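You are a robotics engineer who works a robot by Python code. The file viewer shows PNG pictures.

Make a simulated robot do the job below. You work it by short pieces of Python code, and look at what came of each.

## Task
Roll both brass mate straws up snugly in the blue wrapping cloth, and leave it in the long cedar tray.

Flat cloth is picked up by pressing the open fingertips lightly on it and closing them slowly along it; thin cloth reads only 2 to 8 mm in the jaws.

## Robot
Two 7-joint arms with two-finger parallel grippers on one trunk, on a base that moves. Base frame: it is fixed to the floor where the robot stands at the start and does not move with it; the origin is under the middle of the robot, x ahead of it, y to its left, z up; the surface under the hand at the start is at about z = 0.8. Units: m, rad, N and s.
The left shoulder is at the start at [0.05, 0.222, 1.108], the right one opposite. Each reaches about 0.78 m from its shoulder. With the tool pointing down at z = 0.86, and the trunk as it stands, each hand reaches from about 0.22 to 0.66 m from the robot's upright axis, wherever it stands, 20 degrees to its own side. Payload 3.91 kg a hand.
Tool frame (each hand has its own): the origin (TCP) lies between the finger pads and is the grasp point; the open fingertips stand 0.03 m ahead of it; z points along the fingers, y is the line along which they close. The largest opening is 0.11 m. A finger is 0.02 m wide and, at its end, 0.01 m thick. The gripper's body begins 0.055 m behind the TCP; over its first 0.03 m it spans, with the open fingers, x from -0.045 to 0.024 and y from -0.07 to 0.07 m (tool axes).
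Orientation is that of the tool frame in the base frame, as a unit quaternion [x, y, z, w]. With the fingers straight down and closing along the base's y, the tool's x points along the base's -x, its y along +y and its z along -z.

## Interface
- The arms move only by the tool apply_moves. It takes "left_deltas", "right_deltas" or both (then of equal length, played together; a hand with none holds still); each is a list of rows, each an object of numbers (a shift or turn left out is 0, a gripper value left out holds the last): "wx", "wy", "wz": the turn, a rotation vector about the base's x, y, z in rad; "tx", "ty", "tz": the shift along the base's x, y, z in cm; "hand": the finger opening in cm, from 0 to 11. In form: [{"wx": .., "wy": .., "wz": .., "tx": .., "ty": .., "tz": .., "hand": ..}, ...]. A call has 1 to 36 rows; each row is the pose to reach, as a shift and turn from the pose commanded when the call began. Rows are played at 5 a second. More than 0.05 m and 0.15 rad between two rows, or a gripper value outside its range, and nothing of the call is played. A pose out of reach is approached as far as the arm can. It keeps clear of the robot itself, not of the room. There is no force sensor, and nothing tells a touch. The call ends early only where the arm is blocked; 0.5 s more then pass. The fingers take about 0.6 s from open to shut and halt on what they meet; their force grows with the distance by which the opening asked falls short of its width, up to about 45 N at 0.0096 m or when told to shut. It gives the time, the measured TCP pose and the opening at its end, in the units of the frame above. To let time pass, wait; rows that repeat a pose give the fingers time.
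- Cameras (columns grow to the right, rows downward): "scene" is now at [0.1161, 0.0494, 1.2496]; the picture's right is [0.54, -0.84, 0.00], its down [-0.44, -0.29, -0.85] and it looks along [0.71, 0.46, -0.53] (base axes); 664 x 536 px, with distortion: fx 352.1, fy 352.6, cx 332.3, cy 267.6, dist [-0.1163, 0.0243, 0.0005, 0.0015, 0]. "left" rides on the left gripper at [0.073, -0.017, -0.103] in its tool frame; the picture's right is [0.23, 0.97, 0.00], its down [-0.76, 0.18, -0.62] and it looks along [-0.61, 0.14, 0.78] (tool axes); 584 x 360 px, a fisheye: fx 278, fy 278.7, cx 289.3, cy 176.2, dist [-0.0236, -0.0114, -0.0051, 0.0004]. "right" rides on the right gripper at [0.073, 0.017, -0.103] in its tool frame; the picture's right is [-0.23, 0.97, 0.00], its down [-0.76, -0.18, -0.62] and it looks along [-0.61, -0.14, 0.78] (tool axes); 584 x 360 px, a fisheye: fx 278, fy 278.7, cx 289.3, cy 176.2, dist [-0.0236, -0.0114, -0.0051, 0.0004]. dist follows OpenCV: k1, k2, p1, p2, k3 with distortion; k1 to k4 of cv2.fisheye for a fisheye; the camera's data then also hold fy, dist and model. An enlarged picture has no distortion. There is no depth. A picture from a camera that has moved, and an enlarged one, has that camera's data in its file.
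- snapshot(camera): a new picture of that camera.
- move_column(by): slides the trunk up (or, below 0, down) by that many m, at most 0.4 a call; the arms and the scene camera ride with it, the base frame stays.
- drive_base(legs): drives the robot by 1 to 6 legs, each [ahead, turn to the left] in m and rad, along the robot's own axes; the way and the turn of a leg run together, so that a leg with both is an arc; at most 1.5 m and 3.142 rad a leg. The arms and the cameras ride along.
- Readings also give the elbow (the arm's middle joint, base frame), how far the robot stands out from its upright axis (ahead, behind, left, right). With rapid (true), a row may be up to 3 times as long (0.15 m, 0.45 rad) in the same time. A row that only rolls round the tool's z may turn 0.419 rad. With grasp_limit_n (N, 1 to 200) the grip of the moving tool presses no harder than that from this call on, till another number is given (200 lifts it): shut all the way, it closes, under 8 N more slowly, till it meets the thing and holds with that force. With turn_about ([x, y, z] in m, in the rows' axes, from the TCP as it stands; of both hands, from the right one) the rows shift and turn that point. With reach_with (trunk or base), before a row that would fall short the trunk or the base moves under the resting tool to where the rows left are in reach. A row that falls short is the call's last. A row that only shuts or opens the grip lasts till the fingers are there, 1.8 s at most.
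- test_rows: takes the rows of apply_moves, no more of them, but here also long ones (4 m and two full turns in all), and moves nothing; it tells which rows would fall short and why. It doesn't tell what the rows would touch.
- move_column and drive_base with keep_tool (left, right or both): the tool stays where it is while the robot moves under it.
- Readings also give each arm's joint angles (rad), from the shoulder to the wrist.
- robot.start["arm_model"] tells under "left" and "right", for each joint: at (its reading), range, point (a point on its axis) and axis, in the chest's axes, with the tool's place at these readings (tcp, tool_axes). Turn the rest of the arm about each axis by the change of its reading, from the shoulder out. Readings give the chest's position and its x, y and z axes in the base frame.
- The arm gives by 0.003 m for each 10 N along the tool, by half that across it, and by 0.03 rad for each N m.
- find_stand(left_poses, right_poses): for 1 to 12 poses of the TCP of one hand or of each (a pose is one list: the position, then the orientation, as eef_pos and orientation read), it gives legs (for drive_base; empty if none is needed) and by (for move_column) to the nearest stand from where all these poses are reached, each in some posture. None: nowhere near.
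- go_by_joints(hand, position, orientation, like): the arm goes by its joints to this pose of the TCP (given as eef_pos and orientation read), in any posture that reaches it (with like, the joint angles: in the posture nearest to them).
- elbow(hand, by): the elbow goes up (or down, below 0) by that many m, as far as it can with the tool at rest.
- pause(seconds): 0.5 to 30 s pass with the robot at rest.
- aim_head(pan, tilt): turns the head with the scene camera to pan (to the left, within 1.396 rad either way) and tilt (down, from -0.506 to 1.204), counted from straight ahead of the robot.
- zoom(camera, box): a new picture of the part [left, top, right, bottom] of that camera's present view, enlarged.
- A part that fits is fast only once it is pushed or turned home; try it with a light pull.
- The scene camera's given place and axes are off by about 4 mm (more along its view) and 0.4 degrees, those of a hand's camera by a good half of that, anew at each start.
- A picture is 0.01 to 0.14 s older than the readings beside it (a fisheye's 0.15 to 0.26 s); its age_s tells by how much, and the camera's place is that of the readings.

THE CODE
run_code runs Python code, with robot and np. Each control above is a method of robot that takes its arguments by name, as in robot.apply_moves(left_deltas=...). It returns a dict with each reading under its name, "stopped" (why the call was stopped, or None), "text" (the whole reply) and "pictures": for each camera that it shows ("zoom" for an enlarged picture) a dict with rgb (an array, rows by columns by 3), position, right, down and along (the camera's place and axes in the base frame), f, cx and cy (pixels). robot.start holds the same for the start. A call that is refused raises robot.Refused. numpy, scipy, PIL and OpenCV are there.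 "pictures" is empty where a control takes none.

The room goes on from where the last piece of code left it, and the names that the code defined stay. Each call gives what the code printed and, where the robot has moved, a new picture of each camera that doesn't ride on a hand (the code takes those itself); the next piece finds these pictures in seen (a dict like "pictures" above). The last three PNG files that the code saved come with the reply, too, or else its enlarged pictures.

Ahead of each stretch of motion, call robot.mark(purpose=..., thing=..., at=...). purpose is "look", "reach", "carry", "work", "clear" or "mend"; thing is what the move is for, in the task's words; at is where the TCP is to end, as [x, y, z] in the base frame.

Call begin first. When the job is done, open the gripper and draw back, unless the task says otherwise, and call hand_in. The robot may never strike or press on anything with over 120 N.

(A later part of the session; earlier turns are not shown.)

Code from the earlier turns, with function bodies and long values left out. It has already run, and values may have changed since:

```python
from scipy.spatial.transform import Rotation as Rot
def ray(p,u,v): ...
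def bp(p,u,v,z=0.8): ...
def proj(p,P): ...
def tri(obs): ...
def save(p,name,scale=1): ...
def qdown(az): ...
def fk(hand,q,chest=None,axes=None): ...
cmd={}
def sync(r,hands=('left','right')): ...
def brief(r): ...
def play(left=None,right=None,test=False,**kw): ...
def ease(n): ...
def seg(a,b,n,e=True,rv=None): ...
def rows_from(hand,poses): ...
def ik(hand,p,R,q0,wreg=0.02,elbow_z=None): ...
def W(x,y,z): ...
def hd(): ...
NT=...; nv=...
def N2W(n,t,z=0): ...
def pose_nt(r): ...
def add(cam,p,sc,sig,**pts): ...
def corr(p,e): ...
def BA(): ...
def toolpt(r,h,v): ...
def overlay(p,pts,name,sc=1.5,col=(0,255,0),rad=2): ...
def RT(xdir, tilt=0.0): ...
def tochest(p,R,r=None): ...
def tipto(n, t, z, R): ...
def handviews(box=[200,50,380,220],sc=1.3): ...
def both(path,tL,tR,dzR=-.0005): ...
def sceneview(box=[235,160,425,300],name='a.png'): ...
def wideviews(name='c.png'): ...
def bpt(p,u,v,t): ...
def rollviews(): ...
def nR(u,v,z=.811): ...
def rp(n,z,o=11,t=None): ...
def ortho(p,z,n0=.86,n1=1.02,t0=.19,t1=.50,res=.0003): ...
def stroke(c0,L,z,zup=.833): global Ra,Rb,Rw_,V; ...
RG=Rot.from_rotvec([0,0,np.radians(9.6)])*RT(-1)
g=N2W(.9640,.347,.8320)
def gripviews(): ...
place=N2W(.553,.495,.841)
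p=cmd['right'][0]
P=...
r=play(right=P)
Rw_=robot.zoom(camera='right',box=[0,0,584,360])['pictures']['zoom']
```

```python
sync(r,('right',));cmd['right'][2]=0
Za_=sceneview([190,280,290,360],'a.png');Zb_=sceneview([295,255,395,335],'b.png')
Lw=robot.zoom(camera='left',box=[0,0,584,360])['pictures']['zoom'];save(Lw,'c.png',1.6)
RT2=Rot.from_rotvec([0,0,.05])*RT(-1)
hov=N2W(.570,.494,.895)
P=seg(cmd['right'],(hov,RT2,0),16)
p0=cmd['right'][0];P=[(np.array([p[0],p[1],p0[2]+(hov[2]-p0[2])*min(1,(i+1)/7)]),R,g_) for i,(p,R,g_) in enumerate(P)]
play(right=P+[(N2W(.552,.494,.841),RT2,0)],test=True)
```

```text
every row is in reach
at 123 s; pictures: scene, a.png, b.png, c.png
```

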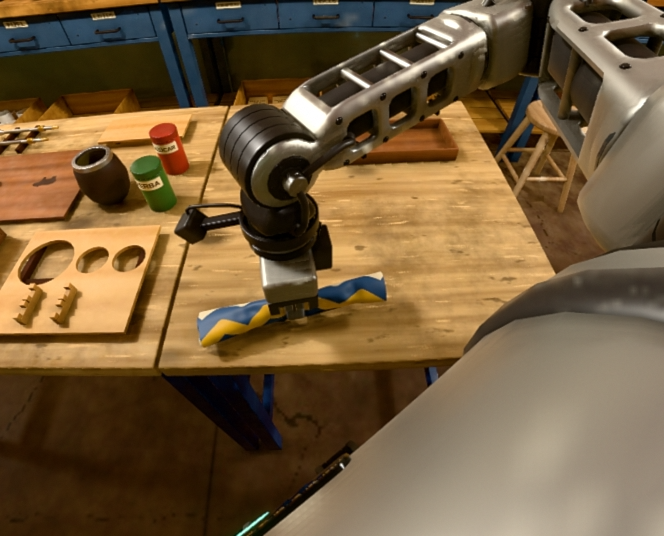

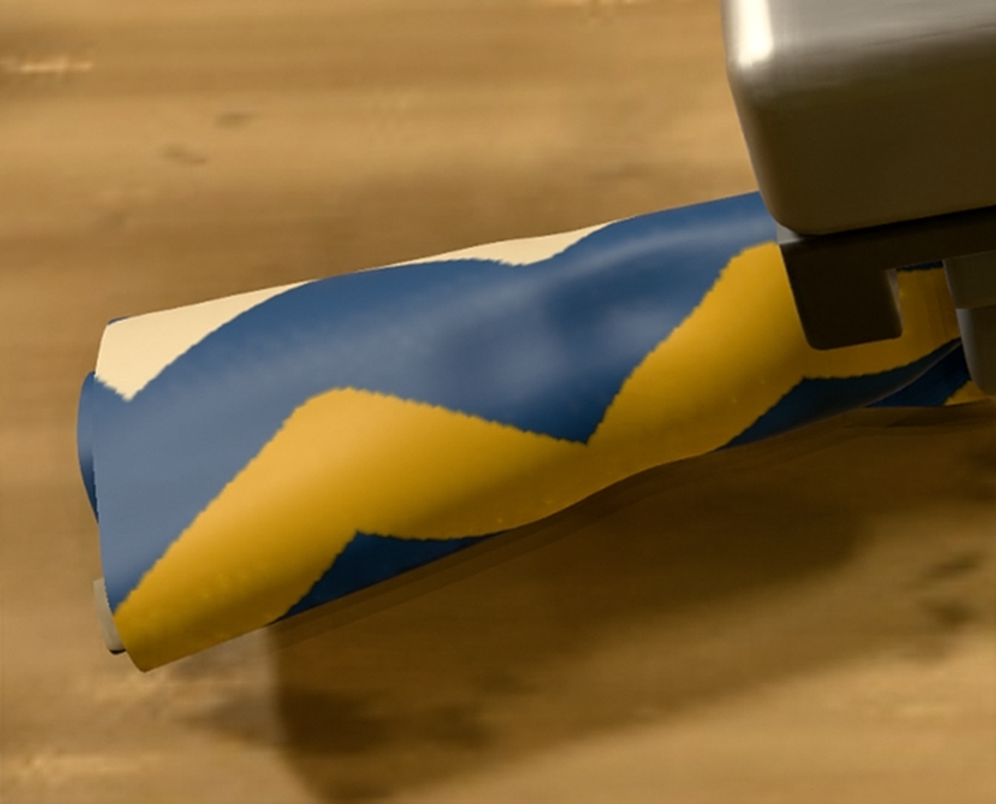

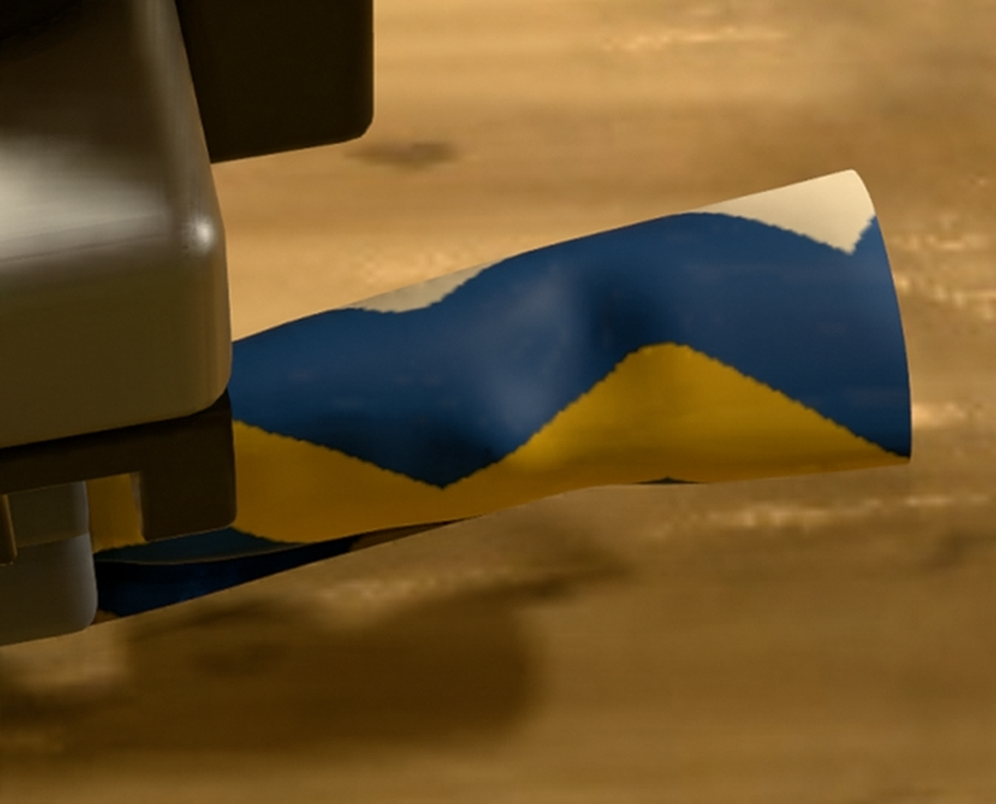

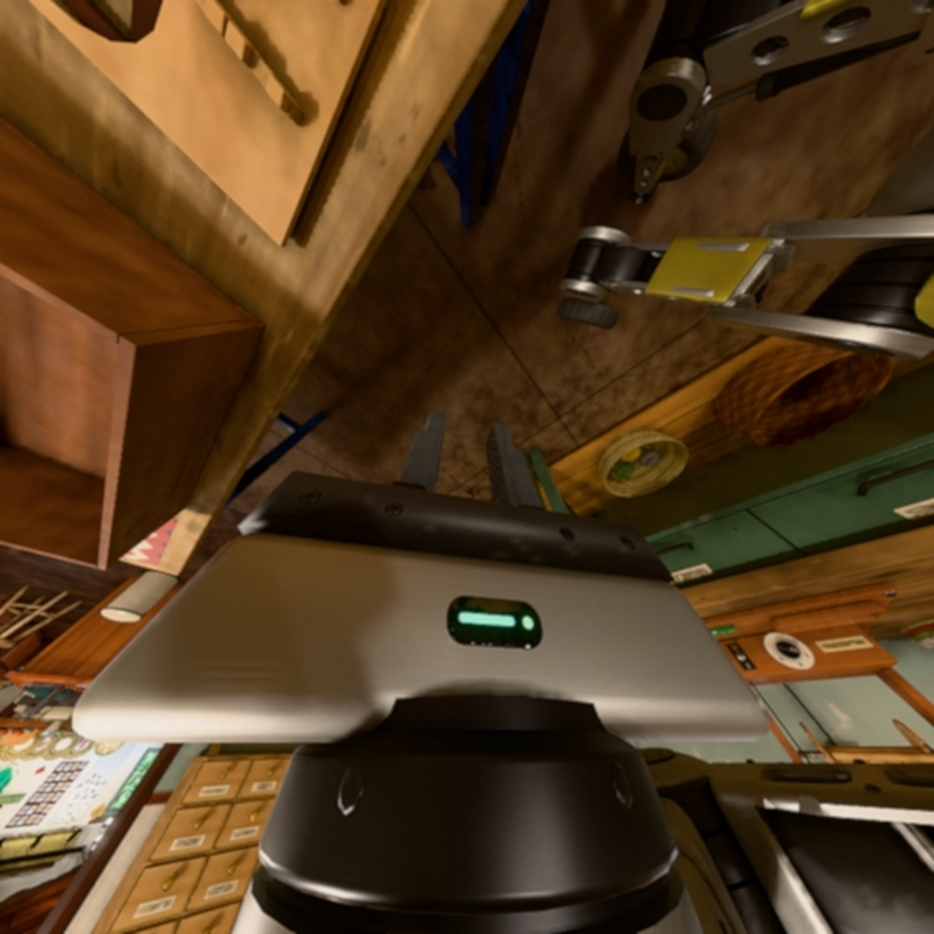

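```python
robot.mark(purpose='carry',thing='rolled cloth with the straws',at=list(place))
r=play(right=P);print(NT(r['right_eef_pos']))
if r['stopped']: sync(r,('right',));cmd['right'][2]=0
Z=sceneview([300,85,480,195],'a.png')
Rw_=robot.zoom(camera='right',box=[0,0,584,360])['pictures']['zoom'];save(Rw_['rgb'][:360,100:480],'b.png',2.6)
save(ortho(Rw_,.828,n0=.46,n1=.66,t0=.30,t1=.68,res=.0004),'c.png',1.2)
```

```text
left [ 1.1228 -0.2001  0.9601] err mm [ 0.   0.1 -0.1] rot [0. 0. 0.] open 0.0299 q [1.599, 1.203, -1.447, 2.044, -1.491, 1.698, -0.737]
right [0.6295 0.4145 0.8951] err mm [-0.1 -0.9  0.1] rot [-0.004  0.004  0.   ] open 0.0101 q [1.616, 0.946, -1.751, 0.915, -1.459, 1.47, -1.042]
t 126.3 stopped None base [1.3212, 0.2332, -2.659] chest [1.3229, 0.2369, 1.1046]
[0.57  0.493]
at 126 s; pictures: scene, a.png, b.png, c.png
```

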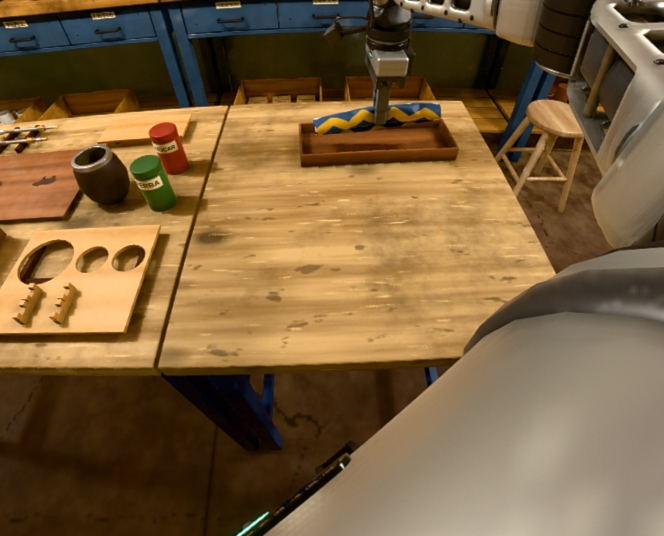

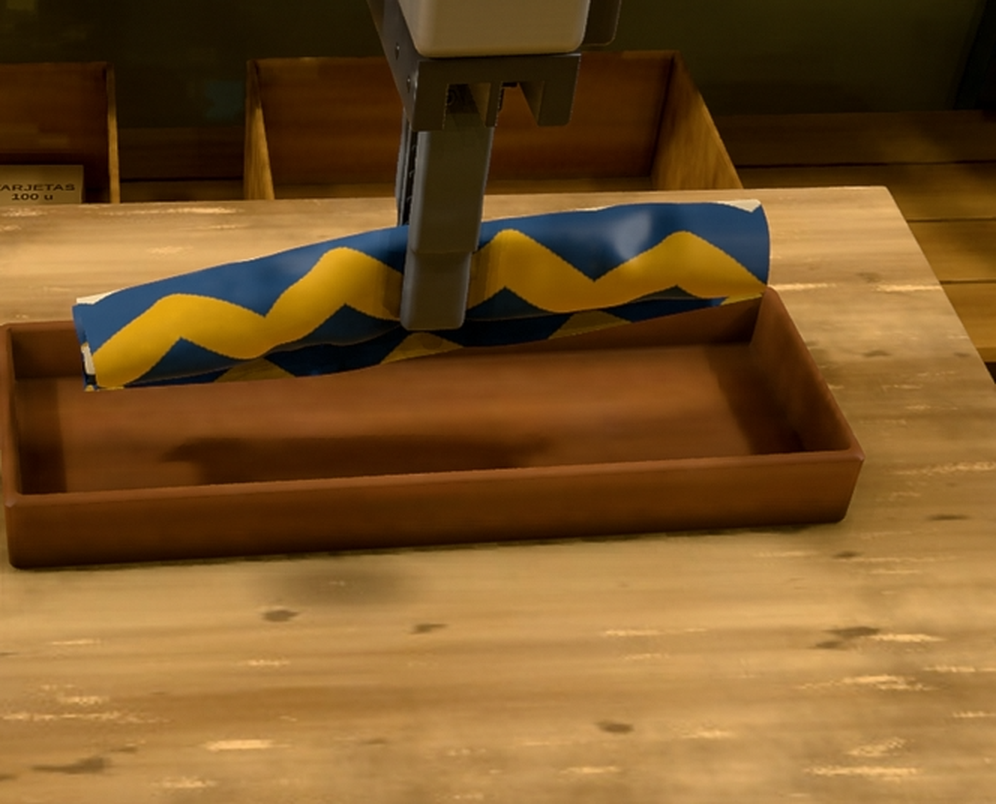

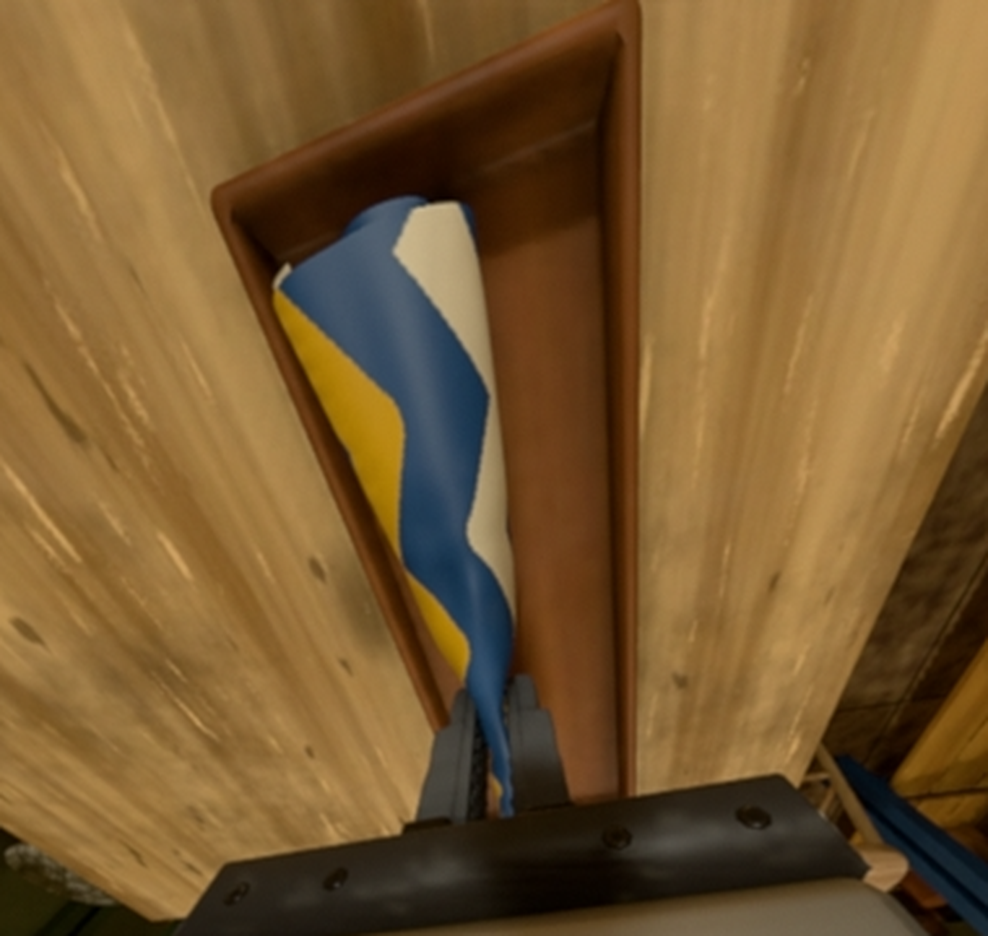

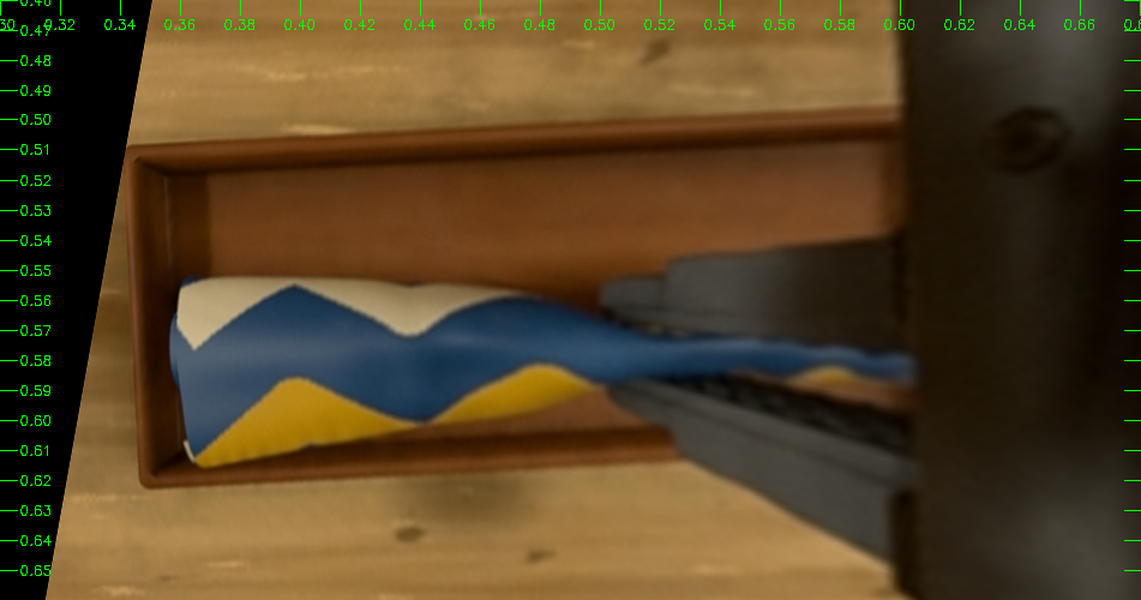

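```python
def RL(a_): return Rot.from_rotvec(nv*np.radians(a_))*RT2
def tp(n,z,a_,o=0): return (tipto(n,.4955,z,RL(a_)),RL(a_),o)
P=[tp(.569,.855,-2),tp(.567,.841,-4),tp(.566,.829,-4.5),tp(.563,.821,-4.5),tp(.559,.815,-4),tp(.555,.8115,-3.5),tp(.554,.8105,-3.5)]
r=play(right=P);print(NT(r['right_eef_pos']))
if r['stopped']: sync(r,('right',));cmd['right'][2]=0
def trayviews():
    Z=sceneview([295,100,465,190],'a.png')
    Rw=robot.zoom(camera='right',box=[0,0,584,360])['pictures']['zoom'];save(Rw['rgb'][:360,100:480],'b.png',2.6)
    save(ortho(Rw,.814,n0=.48,n1=.64,t0=.33,t1=.67,res=.0003),'c.png',1.1)
    return Z,Rw
TV=trayviews()
```

```text
left [ 1.1229 -0.2002  0.9601] err mm [ 0.1  0.  -0.1] rot [ 0.002 -0.001 -0.   ] open 0.0299 q [1.599, 1.203, -1.447, 2.044, -1.491, 1.698, -0.737]
right [0.6139 0.422  0.8413] err mm [-0.3  1.2  0.9] rot [-0.005  0.004 -0.004] open 0.0101 q [1.473, 0.887, -1.716, 0.735, -1.389, 1.346, -1.168]
t 128.2 stopped None base [1.3212, 0.2332, -2.659] chest [1.323, 0.2368, 1.1046]
[0.554 0.499]
at 128 s; pictures: scene, a.png, b.png, c.png
```

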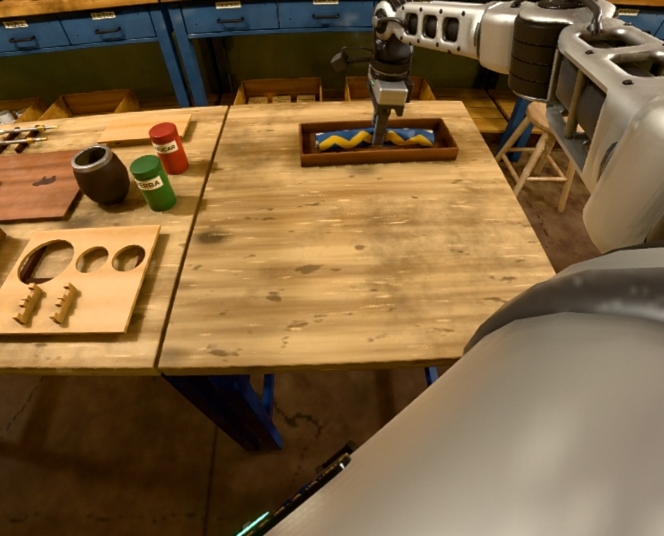

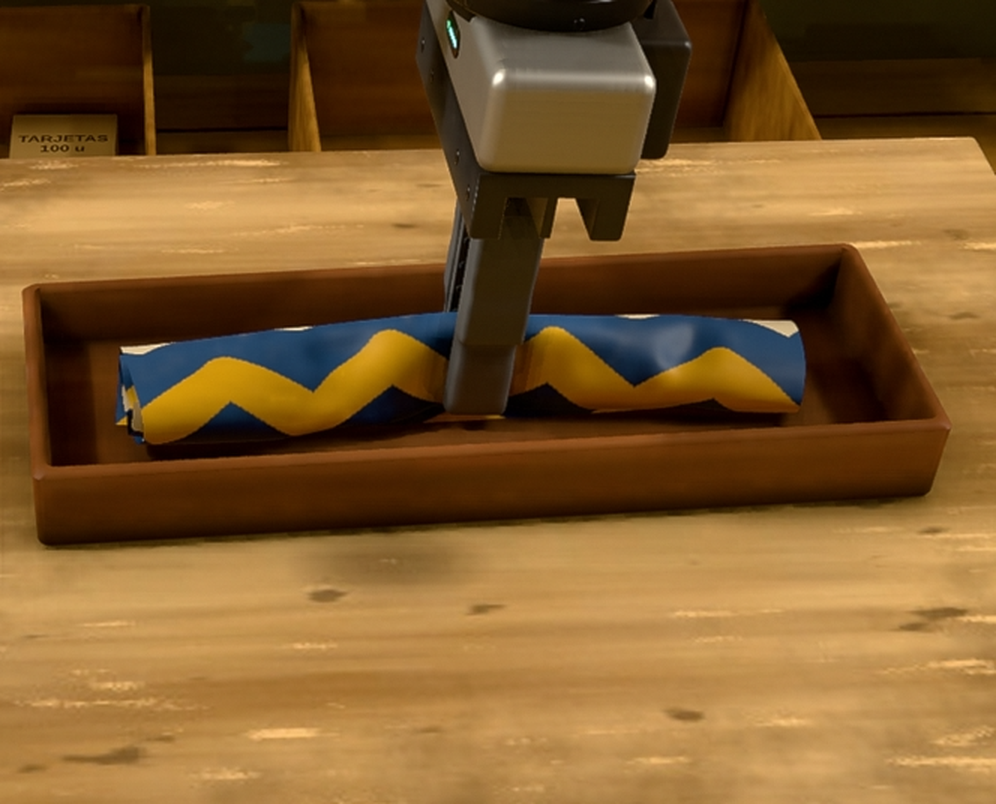

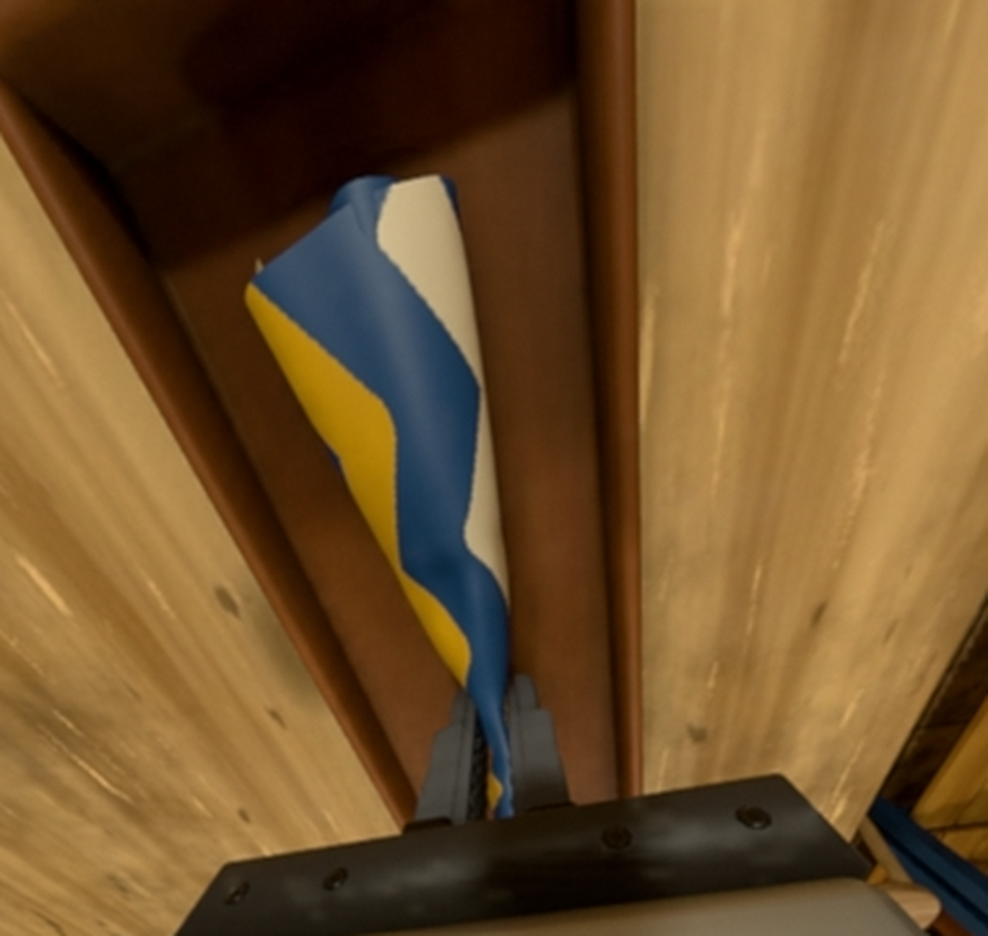

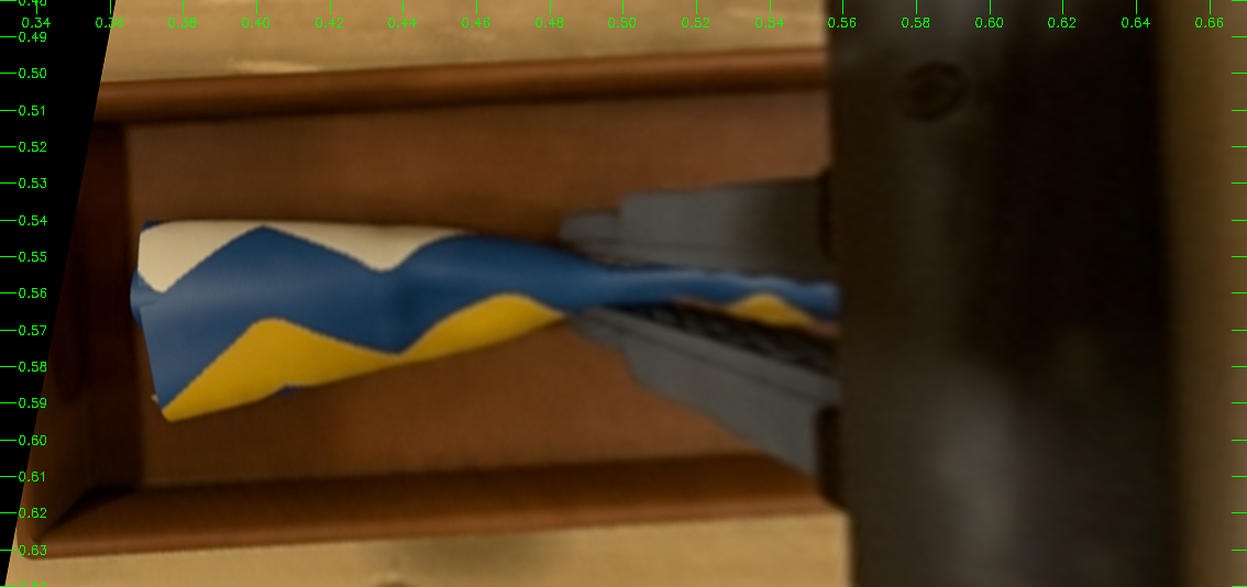

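```python
robot.mark(purpose='clear',thing='rolled cloth with the straws',at=list(tp(.556,.86,0)[0]))
P=[tp(.554,.8088,-3,0),tp(.554,.8088,-3,1.3),tp(.5545,.8088,-3,1.8),tp(.555,.809,-3,2.4),tp(.5555,.809,-3,3.0),tp(.556,.8095,-3,3.7),tp(.5565,.810,-3,4.4),tp(.557,.812,-3,5.1),tp(.557,.822,-2,5.4),tp(.557,.838,-1,5.4),tp(.558,.856,0,5.4)]
r=play(right=P);print(NT(r['right_eef_pos']))
if r['stopped']: sync(r,('right',))
TV=trayviews()
```

```text
left [ 1.1229 -0.2001  0.9601] err mm [ 0.1  0.1 -0.1] rot [ 0.002 -0.001 -0.   ] open 0.0299 q [1.593, 1.204, -1.45, 2.044, -1.496, 1.691, -0.737]
right [0.6175 0.4174 0.886 ] err mm [-0.4 -1.   0. ] rot [-0.003  0.003  0.   ] open 0.0545 q [1.588, 0.897, -1.763, 0.808, -1.436, 1.445, -1.098]
t 131.4 stopped None base [1.3212, 0.2332, -2.659] chest [1.322, 0.2364, 1.1073]
[0.558 0.494]
at 131 s; pictures: scene, a.png, b.png, c.png
```

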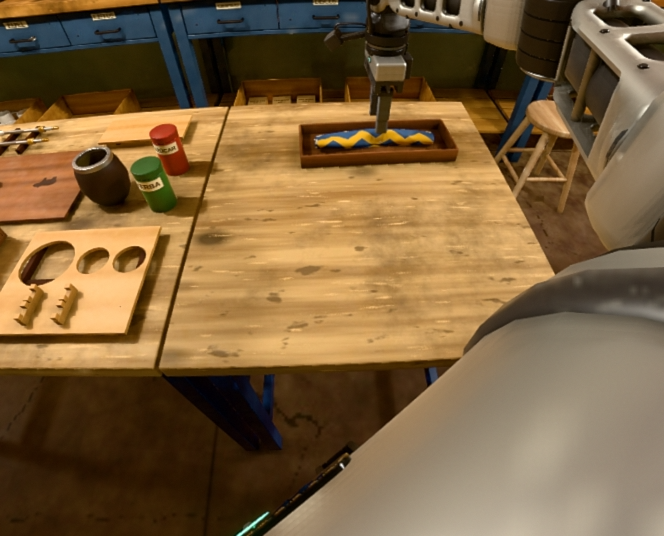

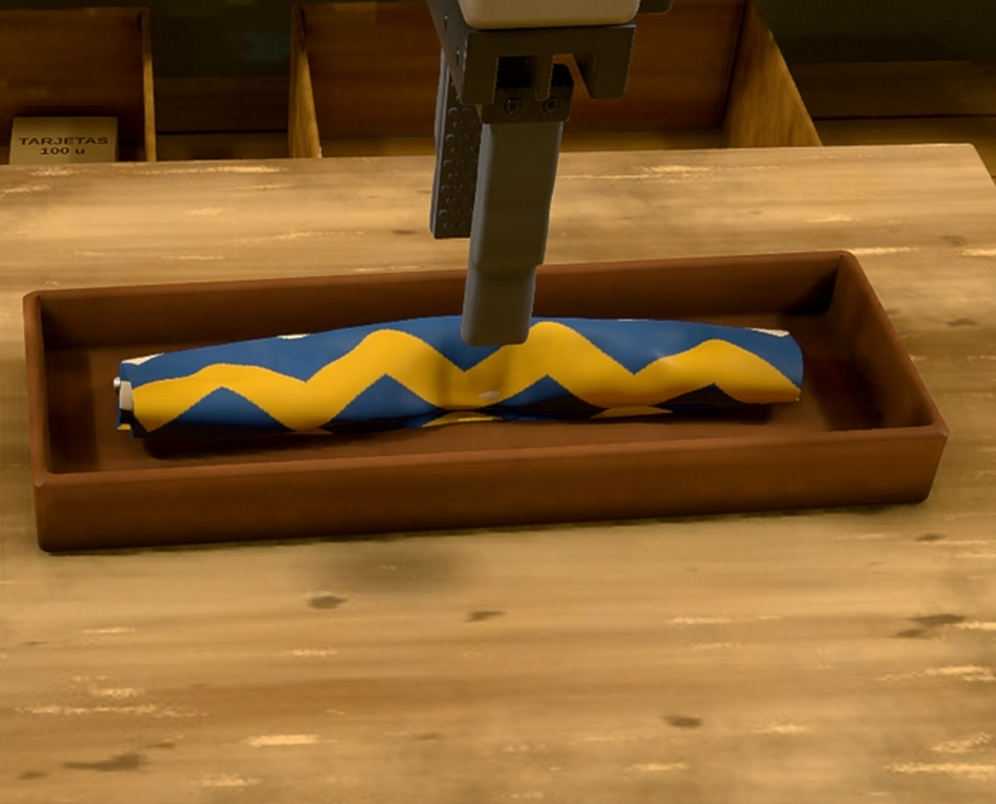

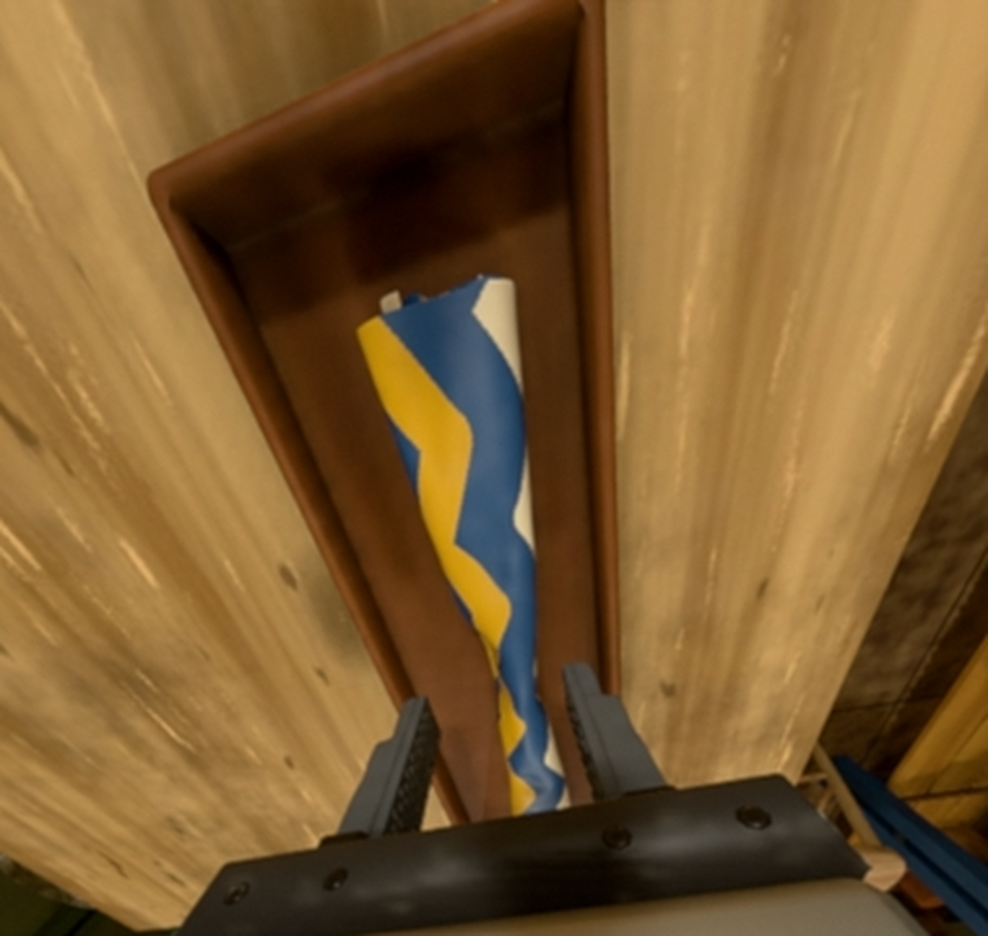

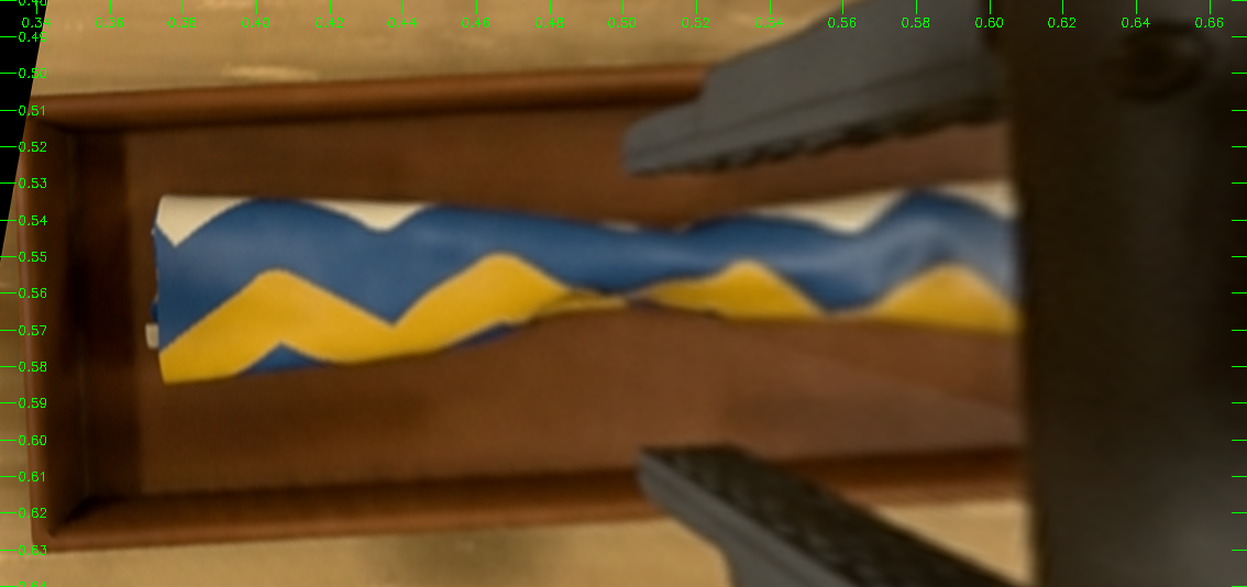

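```python
Za_=sceneview([300,122,360,166],'a.png');Zb_=sceneview([395,115,455,160],'b.png')
Rz=robot.zoom(camera='right',box=[225,0,325,70])['pictures']['zoom'];save(Rz,'c.png',1.5)
```

```text
at 131 s; pictures: a.png, b.png, c.png
```

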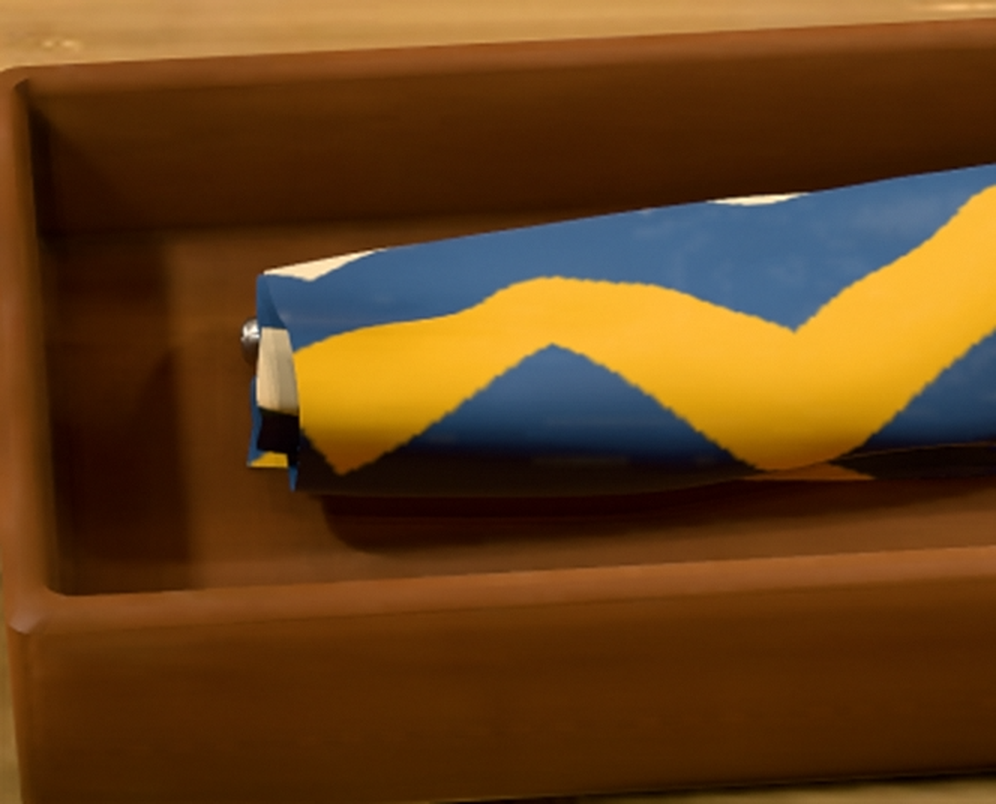

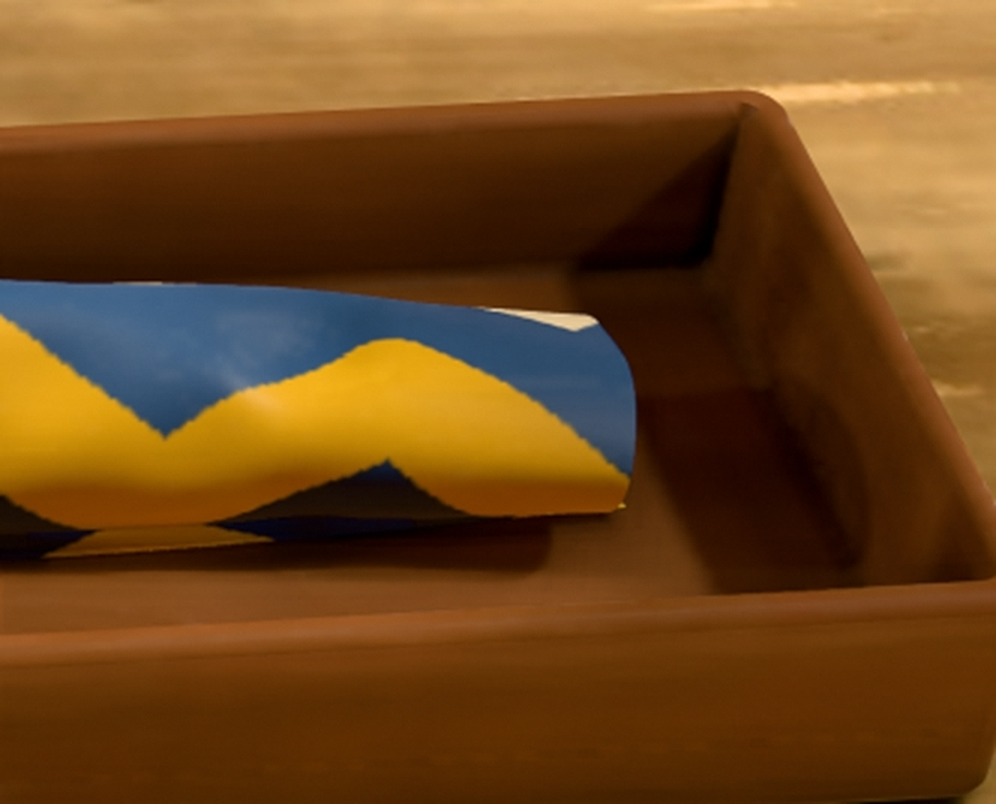

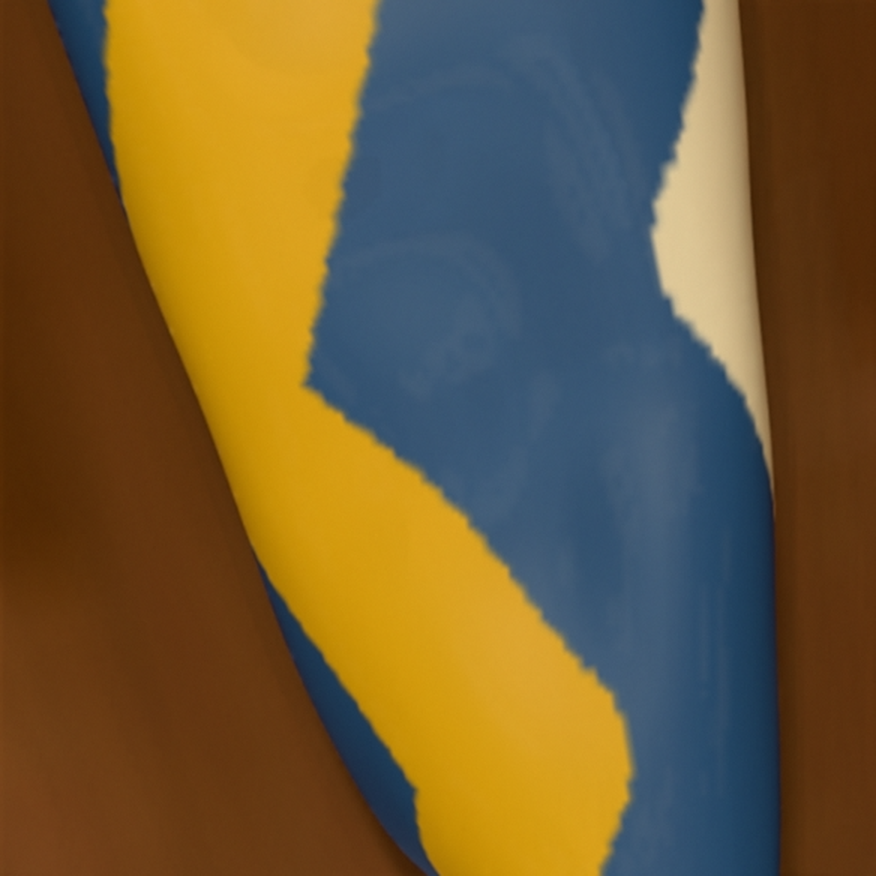

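```python
robot.mark(purpose='mend',thing='rolled cloth with the straws',at=list(tp(.5515,.829,0)[0]))
P=[tp(.555,.856,0,3.2),tp(.552,.853,0,1.2),tp(.5515,.846,0,0.5),tp(.5515,.839,0,0.5),tp(.5515,.833,0,0.5),tp(.5515,.8285,0,0.5),tp(.5515,.8285,0,0.5),tp(.5515,.84,0,0.5),tp(.552,.856,0,1.5)]
r=play(right=P);print(NT(r['right_eef_pos']))
if r['stopped']: sync(r,('right',))
TV=trayviews()
```

```text
left [ 1.1228 -0.2001  0.9601] err mm [ 0.   0.1 -0.1] rot [ 0.002 -0.001 -0.   ] open 0.0299 q [1.593, 1.203, -1.45, 2.044, -1.496, 1.691, -0.737]
right [0.6118 0.4194 0.8858] err mm [-0.2  0.2 -0.2] rot [-0.003  0.003  0.   ] open 0.0278 q [1.578, 0.864, -1.751, 0.733, -1.435, 1.454, -1.141]
t 133.7 stopped None base [1.3212, 0.2332, -2.659] chest [1.322, 0.2364, 1.1073]
[0.552 0.496]
at 134 s; pictures: scene, a.png, b.png, c.png
```

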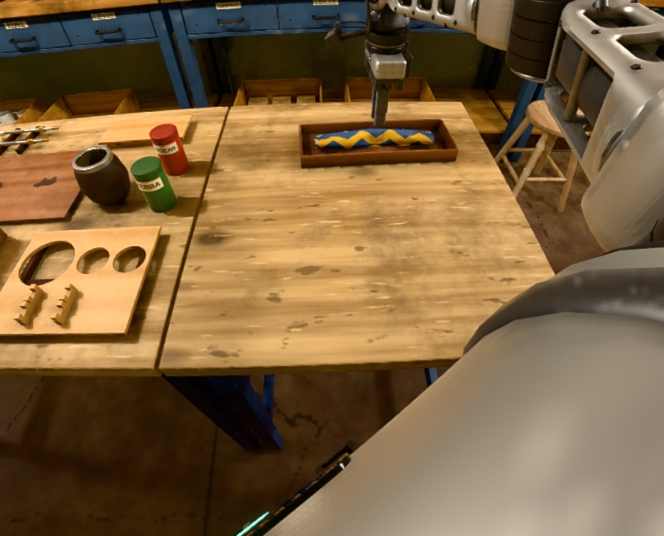

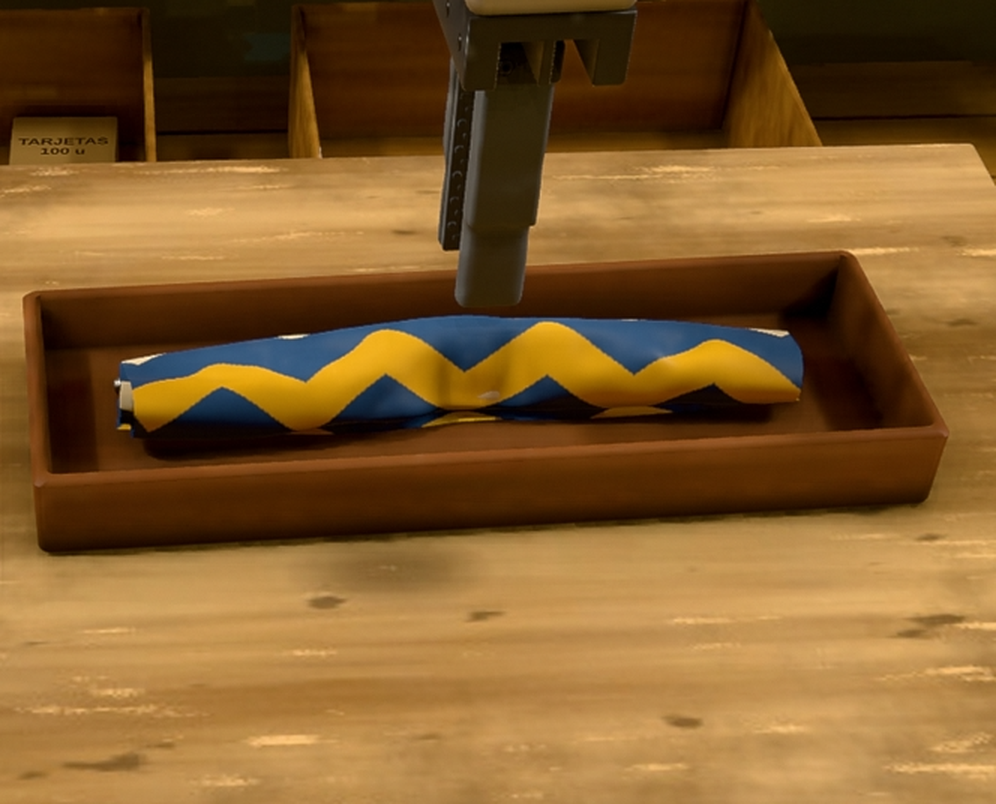

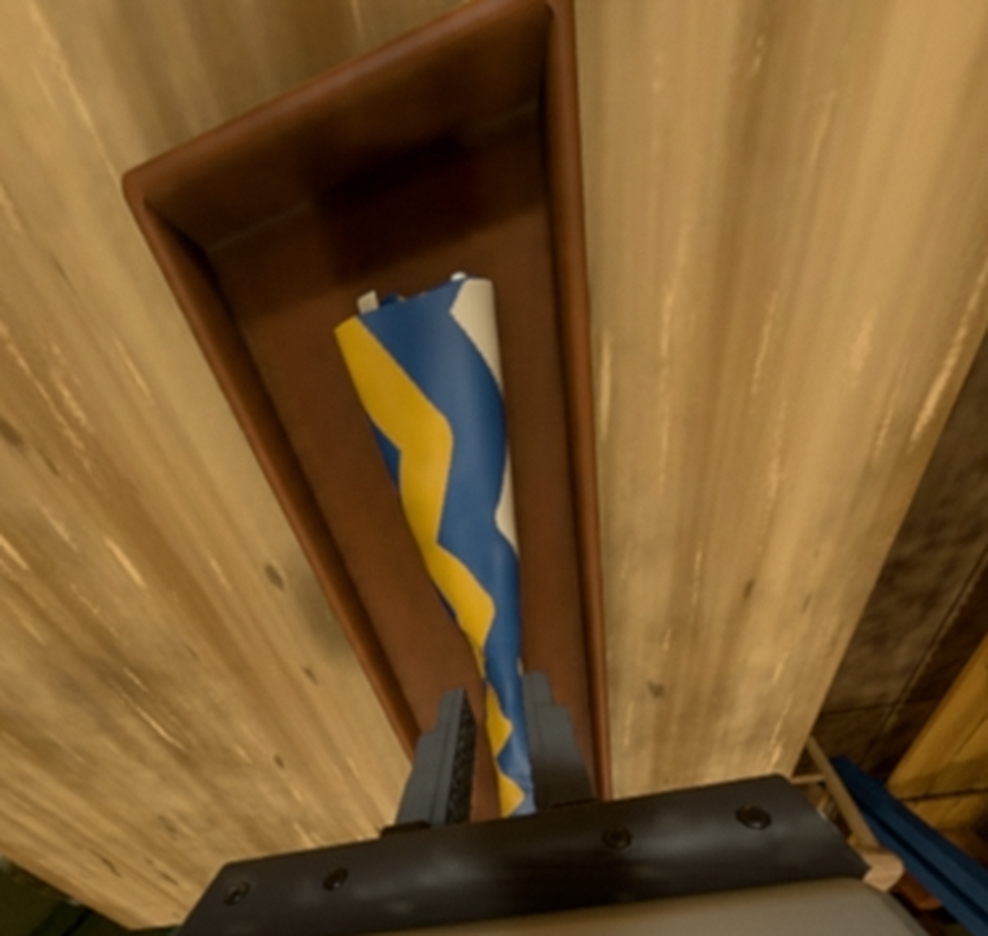

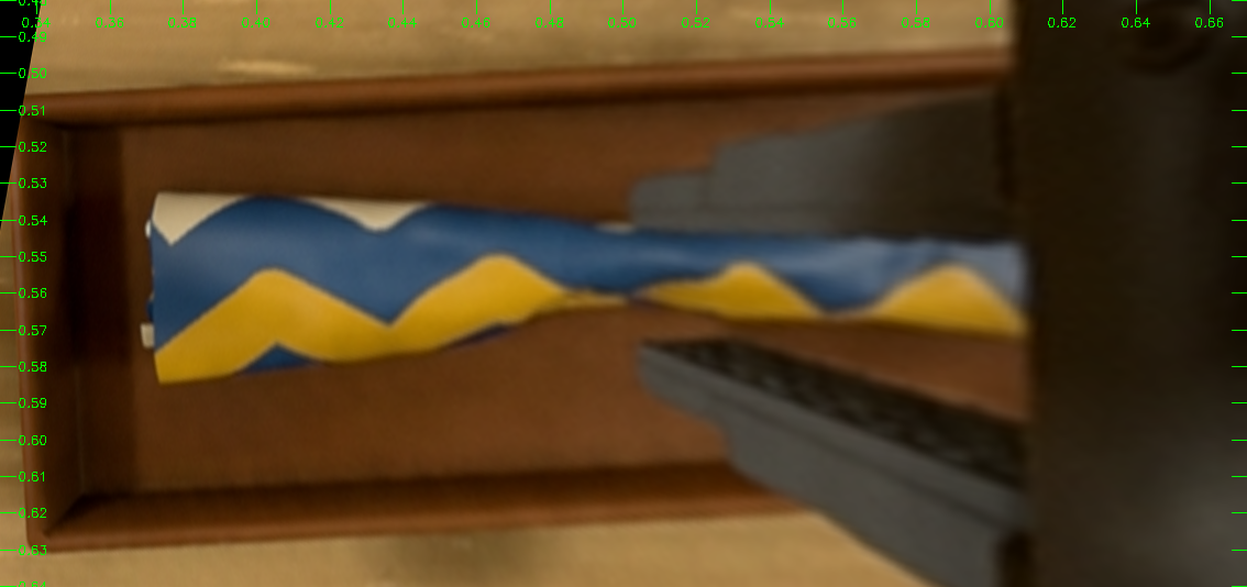

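```python
trayviews()
print(cmd)
```

```text
{'left': [array([ 1.1228, -0.2002,  0.9602]), Rotation.from_matrix(array([[-0.4615,  0.8871, -0.0017],
                            [ 0.8871,  0.4615,  0.001 ],
                            [ 0.0017, -0.001 , -1.    ]])), 2.9899999999999998], 'right': [array([0.612 , 0.4192, 0.886 ]), Rotation.from_matrix(array([[-0.0808, -0.9967,  0.    ],
                            [-0.9967,  0.0808,  0.    ],
                            [-0.    ,  0.    , -1.    ]])), 1.5]}
at 134 s; pictures: a.png, b.png, c.png
```

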